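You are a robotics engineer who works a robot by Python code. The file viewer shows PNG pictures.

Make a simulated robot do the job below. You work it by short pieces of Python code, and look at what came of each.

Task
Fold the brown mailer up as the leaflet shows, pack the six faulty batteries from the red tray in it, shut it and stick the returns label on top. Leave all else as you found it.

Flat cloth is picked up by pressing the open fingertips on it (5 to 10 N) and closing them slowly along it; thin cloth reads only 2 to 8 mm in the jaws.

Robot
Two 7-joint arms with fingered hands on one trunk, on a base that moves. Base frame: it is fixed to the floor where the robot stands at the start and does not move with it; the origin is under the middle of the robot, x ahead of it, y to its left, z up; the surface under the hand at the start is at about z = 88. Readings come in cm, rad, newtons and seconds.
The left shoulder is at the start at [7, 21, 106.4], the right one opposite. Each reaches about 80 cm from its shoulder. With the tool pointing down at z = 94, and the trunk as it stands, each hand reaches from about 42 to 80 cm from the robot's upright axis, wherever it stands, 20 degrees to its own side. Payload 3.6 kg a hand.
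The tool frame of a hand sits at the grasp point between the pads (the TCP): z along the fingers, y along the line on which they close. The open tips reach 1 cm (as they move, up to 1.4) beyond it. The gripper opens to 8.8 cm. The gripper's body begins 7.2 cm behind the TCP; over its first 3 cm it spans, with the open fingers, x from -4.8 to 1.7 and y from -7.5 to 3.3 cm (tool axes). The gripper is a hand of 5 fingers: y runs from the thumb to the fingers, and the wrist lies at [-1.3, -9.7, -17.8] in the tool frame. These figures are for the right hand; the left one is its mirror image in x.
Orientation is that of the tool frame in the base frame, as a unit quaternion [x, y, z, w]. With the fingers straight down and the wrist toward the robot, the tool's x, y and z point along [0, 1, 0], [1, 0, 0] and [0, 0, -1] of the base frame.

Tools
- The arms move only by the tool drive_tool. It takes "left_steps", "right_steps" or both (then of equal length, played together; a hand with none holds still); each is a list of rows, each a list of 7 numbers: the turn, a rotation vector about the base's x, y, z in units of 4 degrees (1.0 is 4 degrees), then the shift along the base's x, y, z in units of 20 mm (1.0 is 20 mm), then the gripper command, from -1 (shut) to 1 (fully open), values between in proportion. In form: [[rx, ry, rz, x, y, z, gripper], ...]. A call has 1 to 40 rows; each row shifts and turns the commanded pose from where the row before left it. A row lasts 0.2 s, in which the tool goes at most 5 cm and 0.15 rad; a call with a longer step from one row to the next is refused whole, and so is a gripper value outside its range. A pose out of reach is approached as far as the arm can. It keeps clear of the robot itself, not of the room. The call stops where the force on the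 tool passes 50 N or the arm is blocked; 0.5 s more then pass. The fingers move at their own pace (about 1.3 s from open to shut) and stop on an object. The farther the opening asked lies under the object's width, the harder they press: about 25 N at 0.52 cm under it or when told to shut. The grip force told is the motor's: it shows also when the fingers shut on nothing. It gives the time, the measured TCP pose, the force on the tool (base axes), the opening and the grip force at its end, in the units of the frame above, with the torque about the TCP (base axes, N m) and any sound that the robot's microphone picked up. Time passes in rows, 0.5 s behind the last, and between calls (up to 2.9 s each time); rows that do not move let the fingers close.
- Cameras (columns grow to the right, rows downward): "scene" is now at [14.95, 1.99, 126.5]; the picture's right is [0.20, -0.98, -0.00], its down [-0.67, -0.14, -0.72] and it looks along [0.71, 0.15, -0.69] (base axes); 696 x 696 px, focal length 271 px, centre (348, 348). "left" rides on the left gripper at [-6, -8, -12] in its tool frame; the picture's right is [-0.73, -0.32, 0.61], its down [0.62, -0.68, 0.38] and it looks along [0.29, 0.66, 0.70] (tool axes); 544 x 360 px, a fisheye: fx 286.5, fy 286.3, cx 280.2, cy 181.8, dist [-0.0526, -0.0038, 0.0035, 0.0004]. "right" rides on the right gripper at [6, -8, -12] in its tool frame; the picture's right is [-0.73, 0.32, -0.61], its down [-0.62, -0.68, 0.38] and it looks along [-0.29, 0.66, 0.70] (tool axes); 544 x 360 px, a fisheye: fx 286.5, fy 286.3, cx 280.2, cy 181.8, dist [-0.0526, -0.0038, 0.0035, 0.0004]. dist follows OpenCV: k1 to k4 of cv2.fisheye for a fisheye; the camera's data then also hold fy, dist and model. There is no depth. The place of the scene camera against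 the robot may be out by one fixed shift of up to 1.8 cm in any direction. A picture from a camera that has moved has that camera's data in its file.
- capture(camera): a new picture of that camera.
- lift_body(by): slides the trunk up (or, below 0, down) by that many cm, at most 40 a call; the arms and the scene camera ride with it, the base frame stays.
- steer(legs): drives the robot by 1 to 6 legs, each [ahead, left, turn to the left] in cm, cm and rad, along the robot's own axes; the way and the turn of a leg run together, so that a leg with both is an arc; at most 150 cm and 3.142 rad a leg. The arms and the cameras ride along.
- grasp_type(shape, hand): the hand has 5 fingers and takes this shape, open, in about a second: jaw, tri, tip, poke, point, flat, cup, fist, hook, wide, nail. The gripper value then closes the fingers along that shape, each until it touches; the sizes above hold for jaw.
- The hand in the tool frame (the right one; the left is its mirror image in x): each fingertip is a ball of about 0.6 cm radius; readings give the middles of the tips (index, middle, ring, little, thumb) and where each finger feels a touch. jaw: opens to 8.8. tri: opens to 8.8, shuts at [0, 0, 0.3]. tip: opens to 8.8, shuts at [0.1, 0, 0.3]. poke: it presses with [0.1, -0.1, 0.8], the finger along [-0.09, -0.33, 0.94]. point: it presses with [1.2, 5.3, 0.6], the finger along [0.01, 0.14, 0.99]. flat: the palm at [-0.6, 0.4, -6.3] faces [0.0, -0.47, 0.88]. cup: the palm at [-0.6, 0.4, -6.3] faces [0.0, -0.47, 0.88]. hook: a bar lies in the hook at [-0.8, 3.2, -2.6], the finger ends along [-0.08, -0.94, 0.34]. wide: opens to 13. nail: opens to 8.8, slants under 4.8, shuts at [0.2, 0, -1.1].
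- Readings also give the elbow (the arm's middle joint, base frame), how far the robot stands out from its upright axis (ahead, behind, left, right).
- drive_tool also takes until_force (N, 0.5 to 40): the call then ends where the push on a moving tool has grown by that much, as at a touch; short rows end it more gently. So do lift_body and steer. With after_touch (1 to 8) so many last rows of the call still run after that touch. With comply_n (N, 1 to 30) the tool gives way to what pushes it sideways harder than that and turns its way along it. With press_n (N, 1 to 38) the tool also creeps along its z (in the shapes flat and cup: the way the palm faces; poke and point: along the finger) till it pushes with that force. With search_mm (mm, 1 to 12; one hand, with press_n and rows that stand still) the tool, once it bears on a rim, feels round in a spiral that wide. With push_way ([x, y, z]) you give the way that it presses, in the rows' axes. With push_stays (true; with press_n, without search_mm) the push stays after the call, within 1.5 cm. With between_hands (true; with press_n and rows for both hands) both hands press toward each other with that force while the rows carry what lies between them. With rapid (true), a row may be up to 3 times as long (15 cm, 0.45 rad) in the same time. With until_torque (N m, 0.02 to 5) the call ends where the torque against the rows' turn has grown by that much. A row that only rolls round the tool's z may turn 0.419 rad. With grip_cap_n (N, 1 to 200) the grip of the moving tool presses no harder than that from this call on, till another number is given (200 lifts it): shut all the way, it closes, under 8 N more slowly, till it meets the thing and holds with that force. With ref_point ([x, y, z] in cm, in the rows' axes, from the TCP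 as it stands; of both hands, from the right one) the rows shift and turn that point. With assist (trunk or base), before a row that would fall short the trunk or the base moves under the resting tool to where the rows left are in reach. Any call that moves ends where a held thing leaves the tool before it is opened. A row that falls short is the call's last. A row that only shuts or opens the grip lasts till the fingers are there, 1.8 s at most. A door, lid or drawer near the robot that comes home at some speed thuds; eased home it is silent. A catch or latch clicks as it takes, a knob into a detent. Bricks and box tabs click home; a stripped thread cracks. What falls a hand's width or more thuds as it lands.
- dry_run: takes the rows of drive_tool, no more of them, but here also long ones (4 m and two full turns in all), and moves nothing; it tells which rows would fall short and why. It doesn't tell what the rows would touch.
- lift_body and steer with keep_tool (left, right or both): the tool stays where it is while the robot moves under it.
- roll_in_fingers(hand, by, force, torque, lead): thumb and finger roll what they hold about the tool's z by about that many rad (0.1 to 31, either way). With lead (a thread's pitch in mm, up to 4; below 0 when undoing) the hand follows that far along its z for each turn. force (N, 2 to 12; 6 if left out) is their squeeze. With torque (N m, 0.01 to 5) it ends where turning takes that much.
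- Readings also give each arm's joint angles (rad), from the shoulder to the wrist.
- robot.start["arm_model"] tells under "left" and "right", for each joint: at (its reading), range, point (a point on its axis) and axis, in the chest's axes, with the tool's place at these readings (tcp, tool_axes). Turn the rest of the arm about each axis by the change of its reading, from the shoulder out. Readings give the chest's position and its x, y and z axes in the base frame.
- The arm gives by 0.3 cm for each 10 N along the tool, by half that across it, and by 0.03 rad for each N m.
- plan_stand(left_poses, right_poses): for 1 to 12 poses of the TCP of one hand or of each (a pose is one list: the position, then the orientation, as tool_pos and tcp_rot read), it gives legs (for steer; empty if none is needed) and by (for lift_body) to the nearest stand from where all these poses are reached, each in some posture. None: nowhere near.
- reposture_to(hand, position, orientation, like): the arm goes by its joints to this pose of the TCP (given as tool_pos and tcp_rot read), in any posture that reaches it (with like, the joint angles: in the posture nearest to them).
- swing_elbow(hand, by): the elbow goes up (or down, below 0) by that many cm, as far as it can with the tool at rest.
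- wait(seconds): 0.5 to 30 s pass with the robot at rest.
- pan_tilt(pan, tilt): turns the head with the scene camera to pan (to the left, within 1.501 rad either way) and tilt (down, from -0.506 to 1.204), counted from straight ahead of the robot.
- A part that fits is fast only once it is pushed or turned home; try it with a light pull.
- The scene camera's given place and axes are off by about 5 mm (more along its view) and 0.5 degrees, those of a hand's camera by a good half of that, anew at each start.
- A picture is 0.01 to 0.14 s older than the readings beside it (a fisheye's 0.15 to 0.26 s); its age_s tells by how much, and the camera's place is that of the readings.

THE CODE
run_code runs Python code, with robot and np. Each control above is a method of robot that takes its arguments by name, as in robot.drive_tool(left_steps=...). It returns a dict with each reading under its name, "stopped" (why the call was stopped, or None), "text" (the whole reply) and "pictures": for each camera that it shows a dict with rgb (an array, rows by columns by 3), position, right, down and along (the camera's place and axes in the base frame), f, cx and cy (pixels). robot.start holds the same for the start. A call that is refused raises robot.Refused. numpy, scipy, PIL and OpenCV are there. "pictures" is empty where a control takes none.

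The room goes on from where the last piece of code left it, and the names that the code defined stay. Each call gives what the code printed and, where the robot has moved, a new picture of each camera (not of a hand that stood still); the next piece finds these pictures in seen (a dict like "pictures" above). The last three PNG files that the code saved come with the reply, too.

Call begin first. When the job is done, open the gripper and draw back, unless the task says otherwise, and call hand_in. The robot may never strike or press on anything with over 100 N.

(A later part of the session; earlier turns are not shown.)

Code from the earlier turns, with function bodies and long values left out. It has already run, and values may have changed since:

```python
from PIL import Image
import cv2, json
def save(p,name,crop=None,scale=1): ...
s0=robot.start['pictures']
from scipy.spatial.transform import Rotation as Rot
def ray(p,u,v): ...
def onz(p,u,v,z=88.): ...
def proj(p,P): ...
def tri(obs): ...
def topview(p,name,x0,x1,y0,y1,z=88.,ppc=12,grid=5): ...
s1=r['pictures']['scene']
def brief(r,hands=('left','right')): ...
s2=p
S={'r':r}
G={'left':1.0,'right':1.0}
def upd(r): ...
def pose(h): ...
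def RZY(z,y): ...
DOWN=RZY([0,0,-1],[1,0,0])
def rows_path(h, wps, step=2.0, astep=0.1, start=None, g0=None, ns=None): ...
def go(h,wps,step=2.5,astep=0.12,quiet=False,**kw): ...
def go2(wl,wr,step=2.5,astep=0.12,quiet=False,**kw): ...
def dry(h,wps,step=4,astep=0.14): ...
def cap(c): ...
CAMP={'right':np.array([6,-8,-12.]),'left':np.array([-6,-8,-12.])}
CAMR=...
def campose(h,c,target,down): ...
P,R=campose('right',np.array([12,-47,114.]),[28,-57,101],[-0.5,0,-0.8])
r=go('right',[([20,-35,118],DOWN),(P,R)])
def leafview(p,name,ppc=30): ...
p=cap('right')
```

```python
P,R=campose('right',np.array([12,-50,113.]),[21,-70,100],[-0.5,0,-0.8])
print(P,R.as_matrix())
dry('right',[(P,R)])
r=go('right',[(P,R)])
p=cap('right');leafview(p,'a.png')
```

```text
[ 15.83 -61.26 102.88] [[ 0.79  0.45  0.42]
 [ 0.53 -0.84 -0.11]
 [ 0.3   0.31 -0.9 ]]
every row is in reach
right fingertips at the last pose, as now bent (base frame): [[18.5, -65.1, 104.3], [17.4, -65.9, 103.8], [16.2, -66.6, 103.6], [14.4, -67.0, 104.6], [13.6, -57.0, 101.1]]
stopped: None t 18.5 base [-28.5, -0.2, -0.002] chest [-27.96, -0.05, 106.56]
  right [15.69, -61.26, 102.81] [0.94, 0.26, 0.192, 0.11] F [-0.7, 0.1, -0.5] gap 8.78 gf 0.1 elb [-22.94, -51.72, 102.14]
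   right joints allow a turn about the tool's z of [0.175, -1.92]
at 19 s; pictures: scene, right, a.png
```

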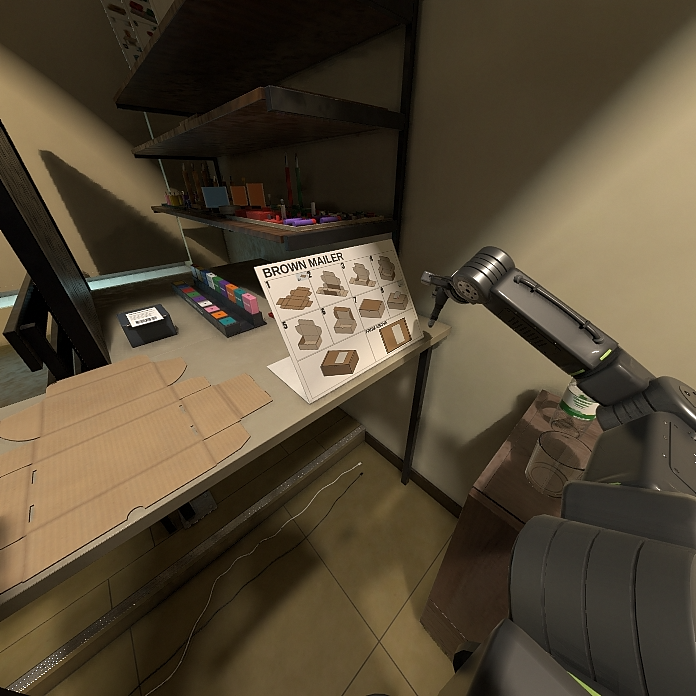

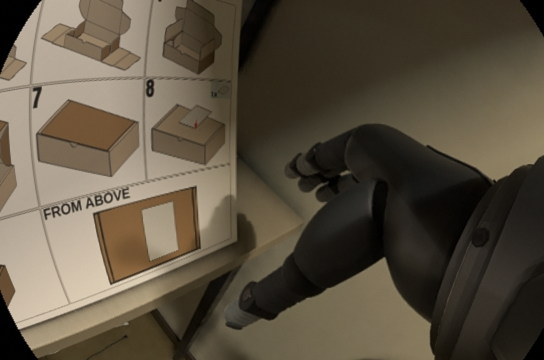

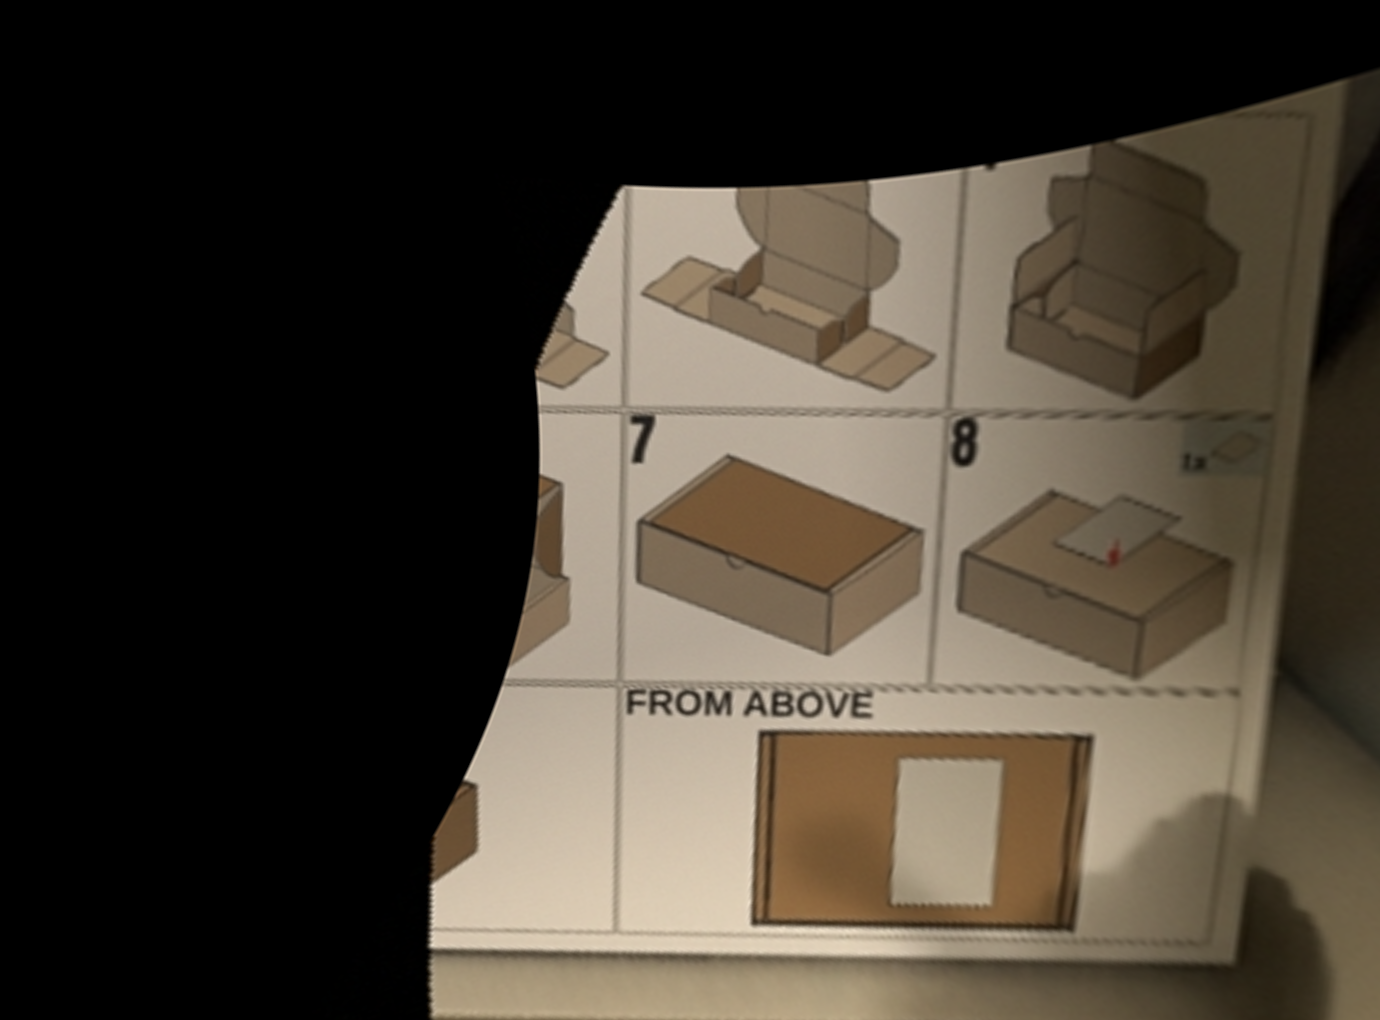

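```python
r=go('right',[([14,-45,110],None),([22,-20,114],DOWN)])
upd(robot.pan_tilt(pan=0,tilt=0.7))
s3=cap('scene');topview(s3,'a.png',15,80,-35,35,ppc=15)
pl=cap('left');topview(pl,'b.png',15,80,-35,35,ppc=15)
pr=cap('right');topview(pr,'c.png',15,80,-35,35,ppc=15)
```

```text
stopped: None t 23.8 base [-28.5, -0.2, -0.002] chest [-27.81, 0.06, 106.33]
  right [22.25, -19.95, 114.06] [0.707, 0.707, 0.002, 0.0] F [0.5, 0.6, 0.2] gap 8.78 gf 0.1 elb [-10.82, -39.65, 128.79]
   right joints allow a turn about the tool's z of [0.524, -1.396]
at 25 s; pictures: scene, right, a.png, b.png, c.png
```

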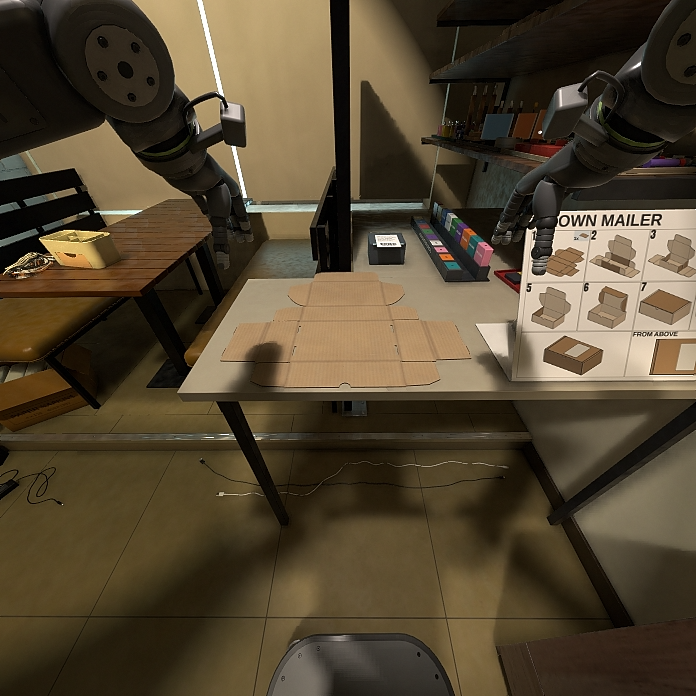

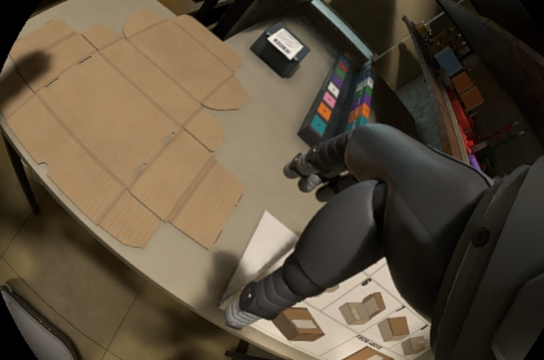

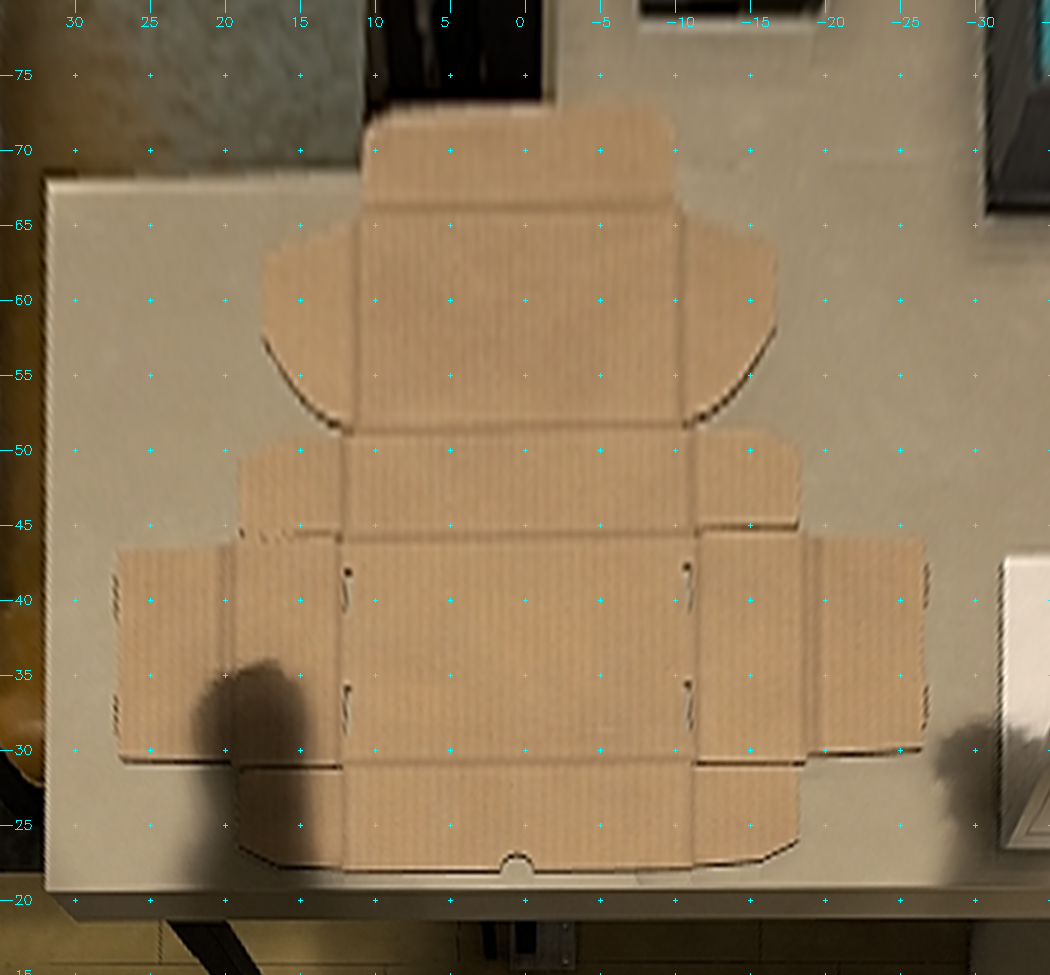

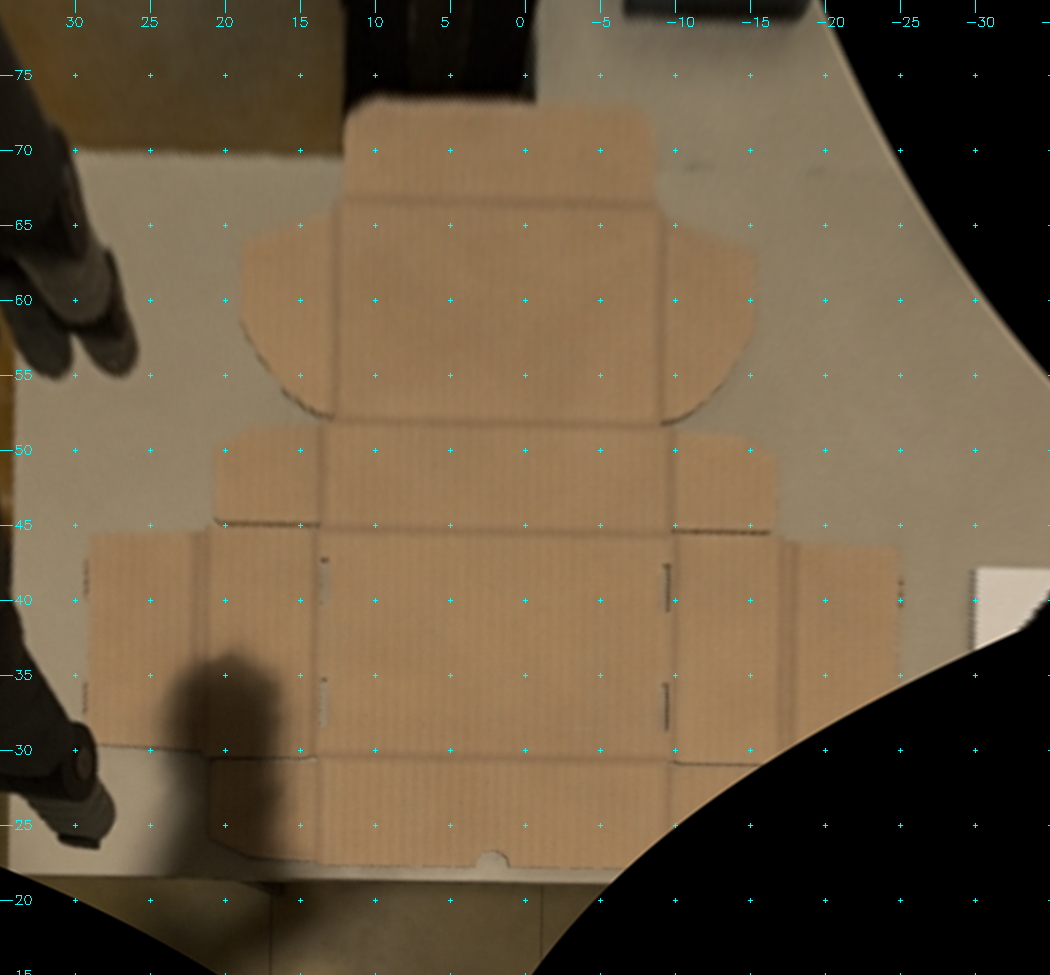

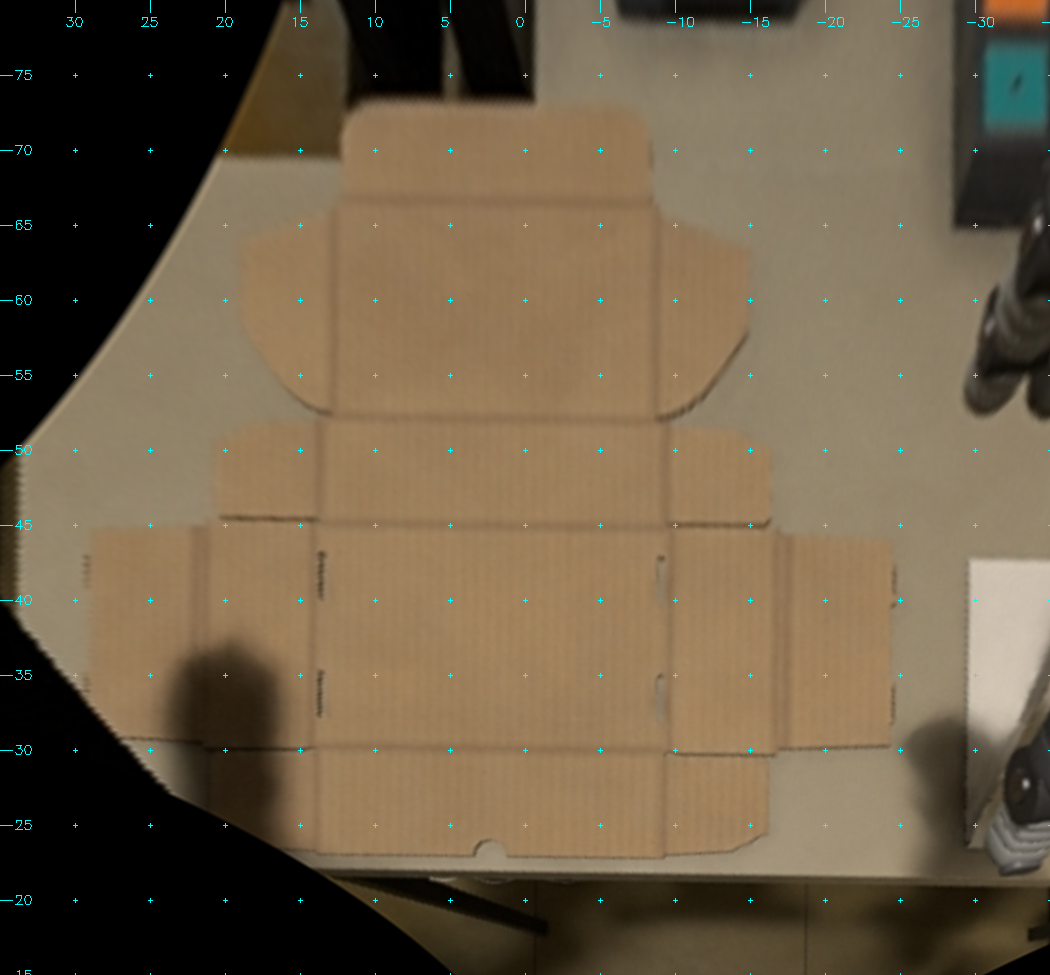

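```python
CAL=[('scene',s0['scene'],robot.start),('left',s0['left'],robot.start),('right',s0['right'],robot.start),('scene',s1,robot.start),('scene',s2,S['r']),('scene',s3,S['r']),('left',pl,S['r']),('right',pr,S['r'])]
r=upd(robot.lift_body(by=10));brief(r)
# show the left hand from its side
Rl=RZY([0,0,-1],[0.35,-1,0])
dry('left',[([20,2,112],Rl)])
r=go('left',[([20,2,112],Rl)])
upd(robot.pan_tilt(pan=0.1,tilt=0.45))
ims=[];TIPS={}
for sh in ['jaw','poke','point','flat','hook','nail','tip','fist']:
    r=upd(robot.grasp_type(shape=sh,hand='left'))
    TIPS[sh]=r['left_fingertips'];print(sh,r['left_fingertips'])
    p=cap('scene');u,v=proj(p,pose('left')[0]+np.array([0,2,5]))[0].astype(int)
    im=np.array(Image.fromarray(p['rgb']).crop((u-110,v-110,u+110,v+110)).resize((440,440),Image.LANCZOS))
    im=(255*(im/255.)**0.6).astype(np.uint8)
    cv2.putText(im,sh,(5,20),0,0.7,(255,255,0),2);ims.append(im)
Image.fromarray(np.vstack([np.hstack(ims[:4]),np.hstack(ims[4:])])).save('a.png')
```

```text
stopped: None t 27.3 base [-28.5, -0.2, -0.002] chest [-27.84, -0.03, 116.39]
  left [26.22, 16.85, 123.4] [0.707, 0.707, -0.002, -0.001] F [-0.6, 0.3, -0.6] gap 8.74 gf 0.0 elb [-2.28, 39.29, 132.69]
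  right [22.21, -20.02, 123.89] [0.707, 0.707, 0.002, 0.0] F [0.1, 0.4, -0.9] gap 8.78 gf 0.0 elb [-10.45, -39.66, 138.95]
every row is in reach
left fingertips at the last pose, as now bent (base frame): [[20.9, -2.8, 111.9], [22.3, -2.4, 111.9], [23.6, -1.9, 112.2], [24.8, -1.3, 113.8], [18.2, 6.8, 112.0]]
stopped: None t 30.7 base [-28.5, -0.2, -0.002] chest [-27.8, -0.02, 116.5]
  left [19.76, 1.88, 112.07] [0.986, 0.168, 0.0, 0.001] F [0.1, 0.5, -0.1] gap 8.74 gf 0.0 elb [3.49, 37.14, 126.51]
   left joints allow a turn about the tool's z of [0.873, -2.443]
jaw [[-0.43, 4.91, 0.25], [0.88, 5.08, 0.3], [2.35, 4.97, -0.01], [3.57, 4.76, -1.6], [-0.02, -4.99, 0.15]]
poke [[-0.08, 0.39, 0.43], [0.59, -0.33, -3.7], [2.1, -0.61, -4.09], [3.2, -0.71, -4.73], [-0.93, 0.09, -3.31]]
point [[-1.24, 5.51, -0.1], [0.78, -0.6, -4.45], [2.13, -0.93, -4.71], [3.19, -0.93, -5.08], [-1.59, 2.68, -2.21]]
flat [[-1.03, 8.02, -2.01], [0.9, 8.1, -0.91], [2.67, 7.5, -1.29], [4.69, 5.59, -2.32], [-3.53, 4.74, -3.99]]
hook [[-0.69, 3.07, -1.34], [0.91, 3.37, -0.64], [2.37, 2.87, -1.26], [4.0, 2.18, -2.35], [-4.09, 4.18, -3.63]]
nail [[-0.15, 4.7, 0.22], [0.77, -0.23, -3.54], [2.11, -0.49, -4.36], [3.26, -0.58, -4.79], [-0.58, -4.46, 0.3]]
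tip [[-0.06, 4.95, 0.29], [0.84, -0.33, -3.9], [2.13, -0.6, -4.58], [3.05, -0.71, -5.23], [-0.04, -4.97, 0.11]]
fist [[-0.51, -0.41, -4.79], [0.83, -0.61, -4.6], [2.02, -0.87, -4.69], [3.25, -0.93, -5.01], [-1.79, 1.7, -1.62]]
at 42 s; pictures: scene, right, left, a.png
```

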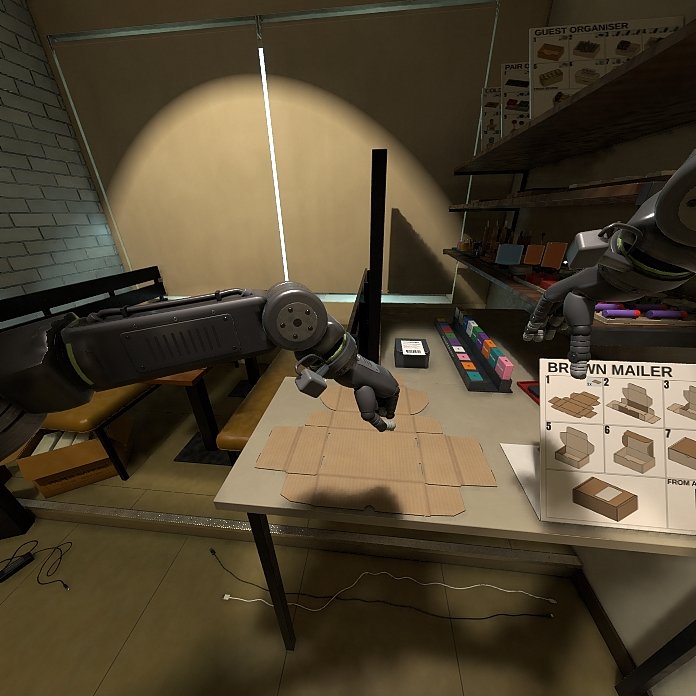

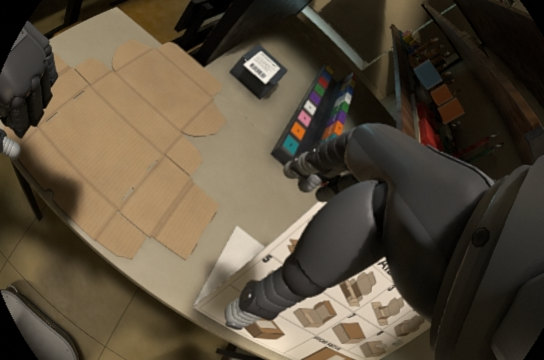

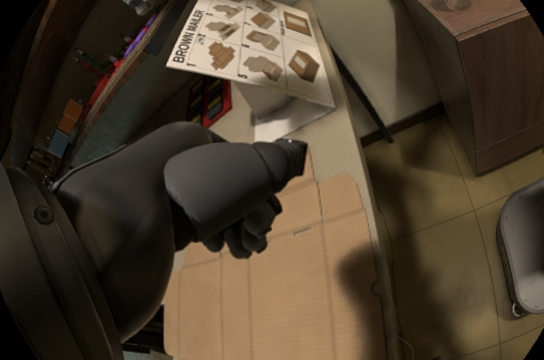

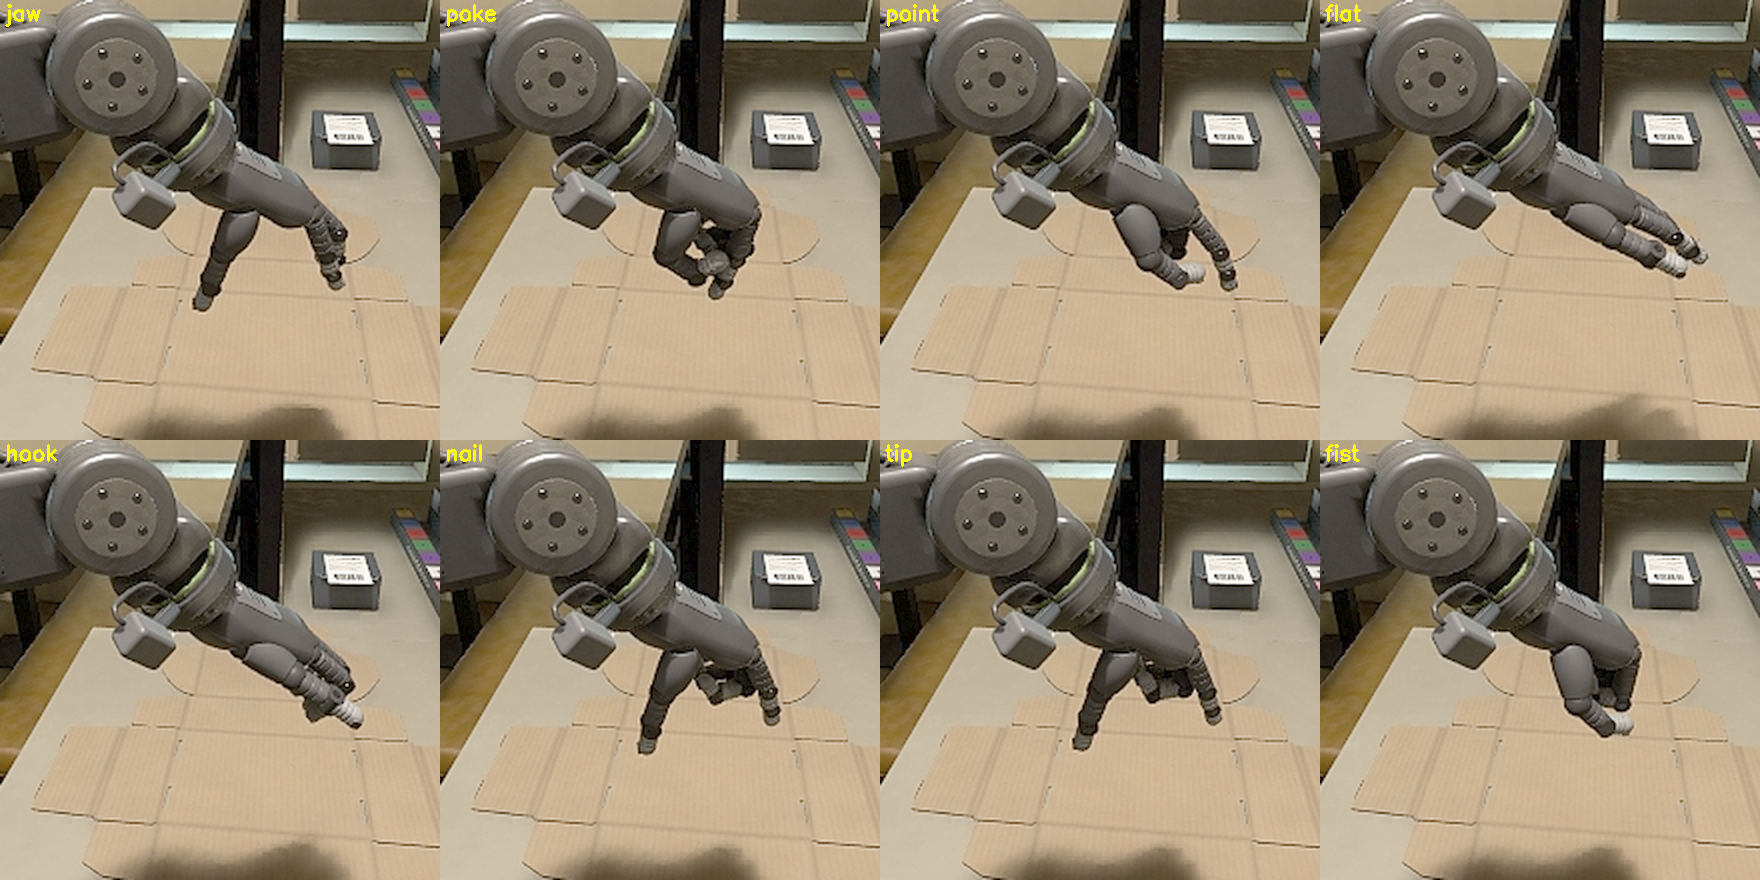

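```python
upd(robot.grasp_type(shape='tip',hand='left'));upd(robot.grasp_type(shape='tip',hand='right'))
def yawR(deg,tilt=0,roll=0):
    # tool down, y axis turned by deg from +x to the left; tilt>0: fingers point forward (along y)
    return Rot.from_euler('z',deg,degrees=True)*Rot.from_euler('y',-tilt,degrees=True)*Rot.from_euler('x',roll,degrees=True)*DOWN
r=go2([([22,20,112],yawR(-10))],[([22,-16,116],yawR(10))])
r=upd(robot.steer(legs=[[10,2,0]]));brief(r)
CAL=CAL[:]  
def addcal(cams):
    for c in cams: CAL.append((c,cap(c),S['r']))
for pan,tilt in [(0,0.5),(0.5,0.9),(-0.5,0.9),(0,1.1),(0,0.8)]:
    upd(robot.pan_tilt(pan=pan,tilt=tilt));addcal(['scene'])
addcal(['left','right'])
r=go2([([36,16,100],yawR(0))],[([36,-12,100],yawR(0))]);addcal(['left','right'])
r=go2([([48,14,102],yawR(-20,-0))],[([48,-12,102],yawR(20,0))]);addcal(['left','right'])
r=go2([([50,20,96],yawR(10,0))],[([50,-14,96],yawR(-10,0))]);addcal(['left','right'])
print(len(CAL))
```

```text
stopped: None t 46.0 base [-28.5, -0.2, -0.002] chest [-27.86, 0.01, 116.26]
  left [22.04, 20.32, 112.1] [0.767, 0.642, 0.001, 0.003] F [0.4, 0.3, 0.5] gap 8.74 gf 0.0 elb [-6.47, 45.82, 126.9]
  right [21.88, -16.0, 116.1] [0.642, 0.766, -0.002, 0.001] F [-0.5, 0.5, 0.0] gap 8.83 gf 0.1 elb [-7.56, -40.09, 136.2]
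   left joints allow a turn about the tool's z of [1.571, -1.396]
   right joints allow a turn about the tool's z of [0.698, -1.571]
stopped: None t 48.2 base [-18.28, 1.82, -0.003] chest [-17.87, 1.99, 116.28]
  left [32.01, 22.24, 112.08] [0.767, 0.641, 0.001, -0.001] F [-0.2, 0.1, 0.0] gap 8.75 gf 0.1 elb [3.59, 47.55, 127.29]
  right [32.12, -13.79, 116.18] [0.642, 0.766, -0.003, 0.001] F [0.1, -0.3, 0.0] gap 8.83 gf 0.1 elb [2.32, -38.2, 136.62]
stopped: None t 56.7 base [-18.28, 1.82, -0.003] chest [-17.73, 1.98, 116.44]
  left [35.89, 15.97, 99.82] [0.707, 0.707, 0.001, -0.002] F [0.2, -0.2, -1.4] gap 8.75 gf 0.1 elb [11.66, 41.8, 125.01]
  right [35.86, -12.23, 99.86] [0.707, 0.707, 0.0, 0.002] F [0.1, 1.0, -0.1] gap 8.83 gf 0.0 elb [10.93, -35.3, 130.86]
   left joints allow a turn about the tool's z of [2.094, -1.396]
   right joints allow a turn about the tool's z of [0.349, -1.745]
stopped: None t 58.3 base [-18.28, 1.82, -0.003] chest [-17.76, 1.92, 116.35]
  left [47.95, 13.93, 102.32] [0.82, 0.572, -0.002, 0.004] F [0.5, -0.6, 0.7] gap 8.75 gf 0.1 elb [15.83, 36.62, 122.85]
  right [45.5, -12.09, 101.5] [0.601, 0.799, 0.0, -0.002] F [-0.3, -0.2, 1.0] gap 8.83 gf 0.0 elb [14.05, -34.2, 125.84]
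   right hand out of reach, approached as far as the arm can row 5 (row 5: joint 1, 2 at its end (1 is at the shoulder); short by 2.5 cm and 0.07 rad)
   left joints allow a turn about the tool's z of [1.047, -1.396]
   right joints allow a turn about the tool's z of [0.0, -0.349]
stopped: None t 59.1 base [-18.28, 1.82, -0.003] chest [-17.71, 1.99, 116.28]
  left [48.42, 15.32, 100.89] [0.788, 0.615, -0.002, 0.002] F [-0.2, -0.6, 1.1] gap 8.75 gf 0.1 elb [15.64, 36.66, 123.19]
  right [45.51, -12.12, 101.32] [0.608, 0.794, -0.001, -0.002] F [-0.8, 0.0, 0.4] gap 8.83 gf 0.1 elb [14.18, -34.02, 126.16]
   right hand out of reach, approached as far as the arm can row 1 (row 1: joint 1, 2 at its end (1 is at the shoulder); short by 1.3 cm and 0.07 rad)
   left joints allow a turn about the tool's z of [1.222, -1.396]
   right joints allow a turn about the tool's z of [0.0, -0.349]
21
at 59 s; pictures: scene, right, left
```

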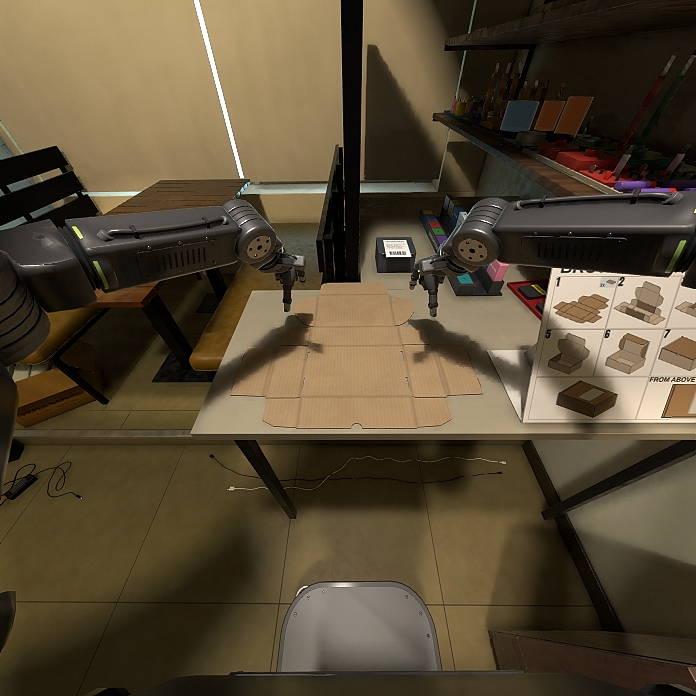

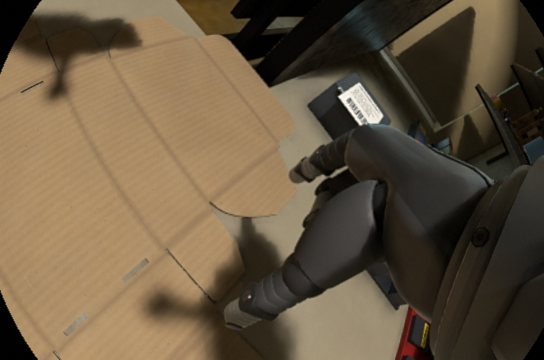

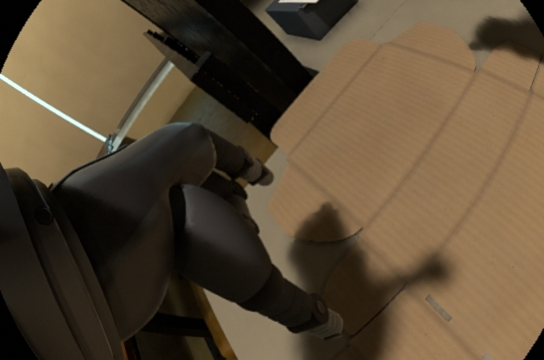

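```python
print(S['r']['text'])
AM=robot.start['arm_model']
def fk(h,q,full=False):
    m=AM[h];R=np.eye(3);t=np.zeros(3);pts=[];axs=[]
    for i in range(7):
        a=np.array(m['axis'][i]);a=a/np.linalg.norm(a);p=np.array(m['point'][i])
        pts.append(R@p+t);axs.append(R@a)
        th=q[i]-m['at'][i];K=np.array([[0,-a[2],a[1]],[a[2],0,-a[0]],[-a[1],a[0],0]])
        Ri=np.eye(3)+np.sin(th)*K+(1-np.cos(th))*K@K
        t=R@(p-Ri@p)+t;R=R@Ri
    P=R@np.array(m['tcp'])+t;T=R@np.array(m['tool_axes']).T
    return (P,T,np.array(pts),np.array(axs)) if full else (P,T)
def chest(r=None):
    r=r or S['r'];return np.array(r['chest position']),np.array(r['chest axes']).T
for h in ('left','right'):
    c,C=chest();P,T=fk(h,S['r'][h+'_joint angles']);print(h,c+C@P,pose(h)[0],(Rot.from_matrix(C@T)*pose(h)[1].inv()).as_rotvec())
LO=np.array(AM['left']['range'])[:,0];HI=np.array(AM['left']['range'])[:,1]
def margin(q): return float(np.min(np.minimum(q-LO,HI-q)))
def ik(h,P,R,q0,c=None,yaw=0.,it=60,center=0.3):
    if c is None: c,C=chest()
    else: C=Rot.from_euler('z',yaw).as_matrix()
    Pt=C.T@(np.array(P)-c);Tt=C.T@R.as_matrix();q=np.array(q0,float)
    for k in range(it):
        Pp,T,pts,axs=fk(h,q,True)
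        e=np.r_[(Pt-Pp)/30,Rot.from_matrix(Tt@T.T).as_rotvec()]
        J=np.vstack([(np.cross(axs,Pp-pts)/30).T,axs.T])
        Ji=J.T@np.linalg.inv(J@J.T+1e-3*np.eye(6))
        g=np.exp(-(q-LO)/0.2)-np.exp(-(HI-q)/0.2)
        dq=Ji@e+(center if k<it-8 else 0)*(np.eye(7)-Ji@J)@g
        dq*=min(1,0.4/max(1e-9,np.abs(dq).max()))
        q=np.clip(q+dq,LO,HI)
    Pp,T,pts,axs=fk(h,q,True)
    err=np.linalg.norm(Pt-Pp)+30*np.linalg.norm(Rot.from_matrix(Tt@T.T).as_rotvec())
    return q,err,c+C@pts[3]
Q0=np.array([2.0,0.8,-1.6,1.5,1.5,-1.1,0.8])
def reach(h,P,R,c=None,yaw=0.,seeds=None):
    best=None
    for q0 in seeds or [Q0]:
        q,err,el=ik(h,P,R,q0,c,yaw,it=40)
        sc=margin(q) if err<0.3 else -err/30
        if best is None or sc>best[0]: best=(sc,q,el)
    return best
for cz in (106,116,126,136):
    for cx in (-18,-8):
        print(cz,cx,[round(reach('right',[37,0,89],yawR(yw),np.array([cx,2,cz]))[0],2) for yw in (-60,-30,0,30,60,90,120)])
```

```text
clock: 59.1
left_tool_pos: [48.42, 15.32, 100.89]
left_tcp_rot: [0.788, 0.615, -0.002, 0.002]
left_wrist_force: [-0.2, -0.6, 1.1]
left_wrist_torque: [0.0, 0.01, -0.03]
left_finger_gap: 8.75
left_grip_force: 0.1
left_shape: tip
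left_fingertips: [[0.02, 4.88, 0.21], [0.78, -0.24, -4.0], [2.04, -0.53, -4.65], [3.16, -0.74, -5.22], [0.01, -5.01, 0.16]]
left_joint angles: [1.85, 0.538, -1.95, 1.349, 1.468, -0.853, 0.677]
left_elbow: [15.64, 36.66, 123.19]
right_tool_pos: [45.51, -12.12, 101.32]
right_tcp_rot: [0.608, 0.794, -0.001, -0.002]
right_wrist_force: [-0.8, 0.0, 0.4]
right_wrist_torque: [0.0, -0.01, -0.01]
right_finger_gap: 8.83
right_grip_force: 0.1
right_shape: tip
right_fingertips: [[0.08, 4.83, 0.13], [-0.77, -0.33, -3.85], [-2.1, -0.59, -4.6], [-3.14, -0.72, -5.11], [0.02, -4.92, 0.1]]
right_joint angles: [-1.145, 2.559, 1.018, 1.51, 1.52, -0.77, 0.745]
right_elbow: [14.18, -34.02, 126.16]
right hand out of reach, approached as far as the arm can: row 1 (row 1: joint 1, 2 at its end (1 is at the shoulder); short by 1.3 cm and 0.07 rad)
left joints allow a turn about the tool's z of: [1.222, -1.396]
right joints allow a turn about the tool's z of: [0.0, -0.349]
trunk travel left (down, up): [-69.9, 24.1]
robot x, y, heading: [-18.28, 1.82, -0.003]
stands out: [72.2, 26.7, 42.0, 43.7]
chest position: [-17.71, 1.99, 116.28]
chest axes: [[1.0, -0.0011, -0.0037], [0.0011, 1.0, 0.0], [0.0037, 0.0, 1.0]]
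head pan, tilt: [0.002, 0.799]
left [ 48.27  15.32 101.04] [ 48.42  15.32 100.89] [ 0. -0.  0.]
right [ 45.33 -12.14 101.61] [ 45.51 -12.12 101.32] [ 0. -0. -0.]
106 -18 [0.06, 0.24, 0.38, 0.53, 0.6, 0.39, 0.06]
106 -8 [0.15, 0.27, 0.35, 0.35, 0.46, 0.52, 0.29]
116 -18 [0.08, 0.22, 0.36, 0.59, 0.72, 0.49, 0.15]
116 -8 [0.15, 0.21, 0.28, 0.4, 0.51, 0.64, 0.38]
126 -18 [0.08, 0.21, 0.37, 0.68, 0.75, 0.55, 0.15]
126 -8 [0.09, 0.13, 0.21, 0.47, 0.67, 0.75, 0.44]
136 -18 [0.09, 0.23, 0.47, 0.71, 0.69, 0.55, np.float64(-0.12)]
136 -8 [0.05, 0.1, 0.23, 0.6, 0.65, 0.77, 0.45]
at 59 s; pictures: none, as the robot has not moved
```

```python
r=go('left',[([40,24,110],yawR(-10))])
r=go('right',[([28,-14,120],yawR(10,20))])
qn=np.array(S['r']['right_joint angles']);print(qn)
P,R=pose('right')
sc,q,el=reach('right',P,R);print(sc,q,el)
c,C=chest()
for s in np.linspace(0,1,9):
    Pp,T,pts,axs=fk('right',qn+(q-qn)*s,True);print(round(s,2),c+C@Pp,c+C@pts[3],c+C@pts[5])
```

```text
stopped: None t 61.1 base [-18.28, 1.82, -0.003] chest [-17.79, 2.06, 116.32]
  left [40.1, 24.05, 109.87] [0.767, 0.642, 0.003, 0.001] F [-1.2, 0.5, 0.0] gap 8.75 gf 0.0 elb [7.58, 45.21, 126.46]
   left joints allow a turn about the tool's z of [1.396, -1.396]
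stopped: None t 64.0 base [-18.28, 1.82, -0.003] chest [-17.89, 2.04, 116.36]
  right [28.19, -14.04, 120.17] [0.634, 0.753, 0.136, 0.114] F [-1.0, 0.5, -0.5] gap 8.83 gf 0.1 elb [-0.54, -43.76, 131.23]
   right joints allow a turn about the tool's z of [0.873, -2.094]
[-0.55  2.12  1.12  2.3   1.32 -1.1   1.22]
0.21888965064628652 [ 2.49  1.04 -1.92  2.29  1.3  -1.15  1.2 ] [  0.5  -43.98 130.07]
0.0 [ 27.8  -13.97 120.37] [ -0.57 -43.71 131.37] [ 12.96 -17.86 133.65]
0.12 [ 27.77 -22.74 122.08] [ -6.71 -46.23 130.04] [ 11.81 -24.02 134.54]
0.25 [ 26.81 -28.57 122.01] [-10.56 -48.17 126.24] [ 10.46 -29.32 133.98]
0.38 [ 26.55 -30.32 120.66] [-11.26 -49.34 121.64] [ 10.09 -32.4  132.32]
0.5 [ 27.31 -28.11 119.45] [ -9.02 -49.66 118.11] [ 11.09 -32.57 130.78]
0.62 [ 28.21 -23.24 119.16] [ -5.02 -49.15 117.1 ] [ 12.73 -30.03 130.37]
0.75 [ 28.45 -17.81 119.46] [ -1.   -47.92 119.19] [ 13.87 -25.72 131.14]
0.88 [ 28.2  -14.13 119.7 ] [  1.26 -46.13 123.94] [ 13.97 -21.14 132.35]
1.0 [ 28.19 -14.04 120.17] [  0.5  -43.98 130.07] [ 13.35 -17.9  133.45]
at 64 s; pictures: scene, right, left
```

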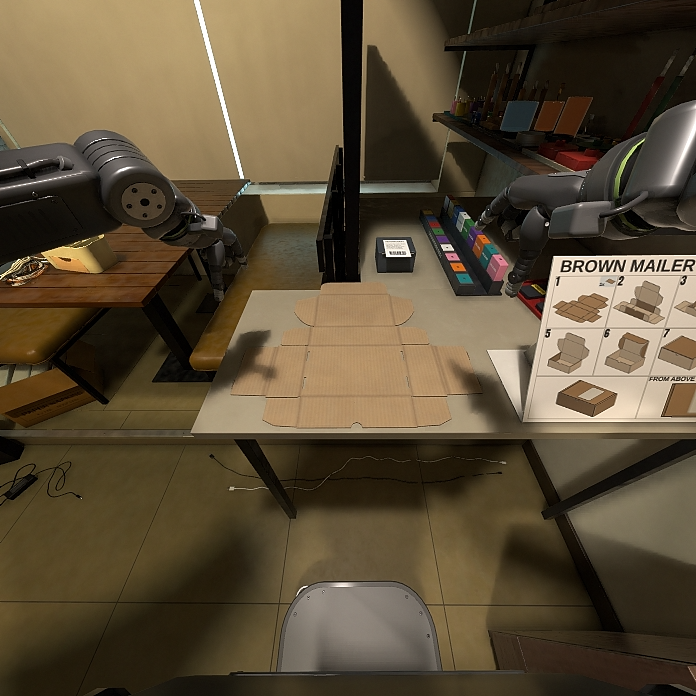

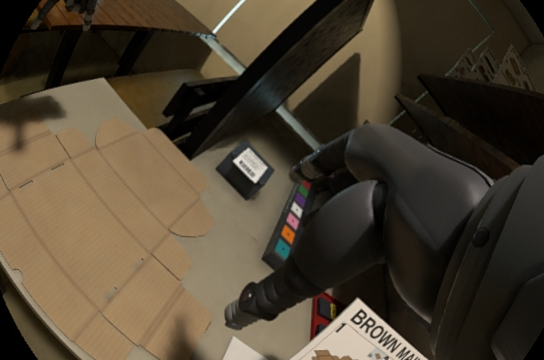

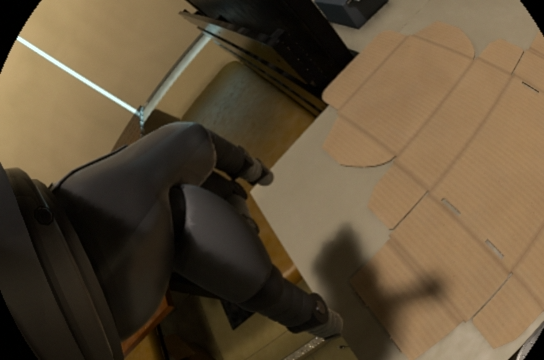

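```python
r=upd(robot.reposture_to(hand='right',position=list(map(float,P)),orientation=list(map(float,R.as_quat())),like=list(map(float,q))));brief(r,('right',));print(r['right_joint angles'])
r=upd(robot.grasp_type(shape='poke',hand='left'));print(r['left_fingertips'])
def tipw(h,i=0):
    P,R=pose(h);return P+R.apply(S['r'][h+'_fingertips'][i])
r=go('left',[([52,27,92],yawR(-10))])
r=go('left',[([52,27,88],None)],step=0.2,until_force=2);print('tip',tipw('left'));print(r['text'])
r=go('left',[([52,27,93],None)])
r=go('left',[([37,4,92],yawR(-30))])
r=go('left',[([37,4,88],None)],step=0.2,until_force=2);print('tip',tipw('left'))
r=go('left',[([37,4,93],None)])
```

```text
stopped: None t 68.4 base [-18.28, 1.82, -0.003] chest [-17.82, 1.88, 116.12]
  right [28.19, -14.05, 120.3] [0.633, 0.753, 0.137, 0.114] F [0.2, -0.6, -0.3] gap 8.83 gf 0.0 elb [1.06, -44.15, 128.8]
[2.417, 1.049, -1.824, 2.299, 1.293, -1.199, 1.19]
[[-0.16, 0.5, 0.41], [0.79, -0.26, -3.5], [2.05, -0.58, -4.22], [3.23, -0.68, -4.54], [-1.01, 0.16, -3.05]]
stopped: None t 72.5 base [-18.28, 1.82, -0.003] chest [-17.86, 2.05, 116.31]
  left [51.73, 26.95, 92.22] [0.764, 0.645, -0.002, -0.001] F [-0.1, 1.1, -0.2] gap 0.0 gf 0.1 elb [14.98, 38.52, 117.19]
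   left joints allow a turn about the tool's z of [0.698, -1.396]
stopped: stopped in row 20 (left hand): the force on the tool changed by as much as was asked; the commanded pose now lies on the row's line, as far along as the tool got t 77.0 base [-18.28, 1.82, -0.003] chest [-17.93, 1.9, 115.74]
  left [52.31, 26.78, 88.94] [0.764, 0.645, -0.002, -0.002] F [0.0, 0.2, 0.8] gap 0.0 gf 0.0 elb [16.1, 37.84, 115.57]
   left joints allow a turn about the tool's z of [0.698, -1.396]
   stopped in row 20 (left hand) the force on the tool changed by as much as was asked; the commanded pose now lies on the row's line, as far along as the tool got
tip [52.32 26.65 88.58]
clock: 77.0
left_tool_pos: [52.31, 26.78, 88.94]
left_tcp_rot: [0.764, 0.645, -0.002, -0.002]
left_wrist_force: [0.0, 0.2, 0.8]
left_wrist_torque: [0.02, 0.01, -0.03]
left_finger_gap: 0.0
left_grip_force: 0.0
left_shape: poke
left_fingertips: [[-0.13, 0.03, 0.36], [0.67, -0.33, -3.88], [2.1, -0.6, -4.65], [3.21, -0.74, -5.16], [-0.5, -0.27, -3.48]]
left_touch: [[-0.57, 0.33, 0.94], -, -, -, -]
left_joint angles: [1.613, 0.59, -2.0, 1.033, 1.585, -0.625, 0.374]
left_elbow: [16.1, 37.84, 115.57]
right_tool_pos: [28.19, -14.09, 120.27]
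right_tcp_rot: [0.633, 0.753, 0.137, 0.114]
right_wrist_force: [-0.3, -0.2, 0.6]
right_wrist_torque: [0.02, -0.02, -0.01]
right_finger_gap: 8.83
right_grip_force: 0.0
right_shape: tip
right_fingertips: [[0.08, 4.83, 0.13], [-0.77, -0.33, -3.85], [-2.1, -0.59, -4.6], [-3.14, -0.72, -5.11], [0.02, -4.92, 0.1]]
right_joint angles: [2.429, 1.045, -1.822, 2.288, 1.309, -1.201, 1.182]
right_elbow: [1.09, -43.9, 128.65]
left joints allow a turn about the tool's z of: [0.698, -1.396]
trunk travel left (down, up): [-69.3, 24.7]
robot x, y, heading: [-18.28, 1.82, -0.003]
stands out: [74.1, 26.7, 43.1, 52.8]
chest position: [-17.93, 1.9, 115.74]
chest axes: [[1.0, -0.0011, -0.0028], [0.0011, 1.0, 0.0001], [0.0028, -0.0001, 1.0]]
head pan, tilt: [0.002, 0.799]
stopped in row 20 (left hand): the force on the tool changed by as much as was asked; the commanded pose now lies on the row's line, as far along as the tool got
stopped: None t 77.9 base [-18.28, 1.82, -0.003] chest [-17.87, 1.89, 116.37]
  left [51.87, 27.11, 92.96] [0.764, 0.645, -0.002, -0.002] F [0.3, 0.2, 0.2] gap 0.0 gf 0.3 elb [15.26, 38.83, 118.01]
   left joints allow a turn about the tool's z of [0.698, -1.396]
stopped: None t 80.7 base [-18.28, 1.82, -0.003] chest [-17.88, 1.87, 116.22]
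  left [37.02, 3.79, 91.97] [0.865, 0.502, 0.001, 0.003] F [0.3, 0.6, -0.2] gap 0.0 gf 0.0 elb [16.89, 34.74, 120.73]
   left joints allow a turn about the tool's z of [0.349, -1.92]
stopped: stopped in row 16 (left hand): the force on the tool changed by as much as was asked; the commanded pose now lies on the row's line, as far along as the tool got t 84.5 base [-18.28, 1.82, -0.003] chest [-17.87, 1.87, 116.22]
  left [37.13, 4.22, 89.3] [0.865, 0.502, 0.0, 0.004] F [0.0, -0.8, 0.2] gap 0.0 gf 0.1 elb [17.35, 34.61, 118.77]
   left joints allow a turn about the tool's z of [0.349, -1.92]
   stopped in row 16 (left hand) the force on the tool changed by as much as was asked; the commanded pose now lies on the row's line, as far along as the tool got
tip [37.09  4.09 88.94]
stopped: None t 85.5 base [-18.28, 1.82, -0.003] chest [-17.88, 1.87, 116.22]
  left [36.82, 3.77, 92.85] [0.865, 0.502, 0.0, 0.004] F [0.4, 0.4, 0.6] gap 0.0 gf 0.0 elb [16.87, 34.64, 120.61]
   left joints allow a turn about the tool's z of [0.349, -1.92]
at 86 s; pictures: scene, left
```

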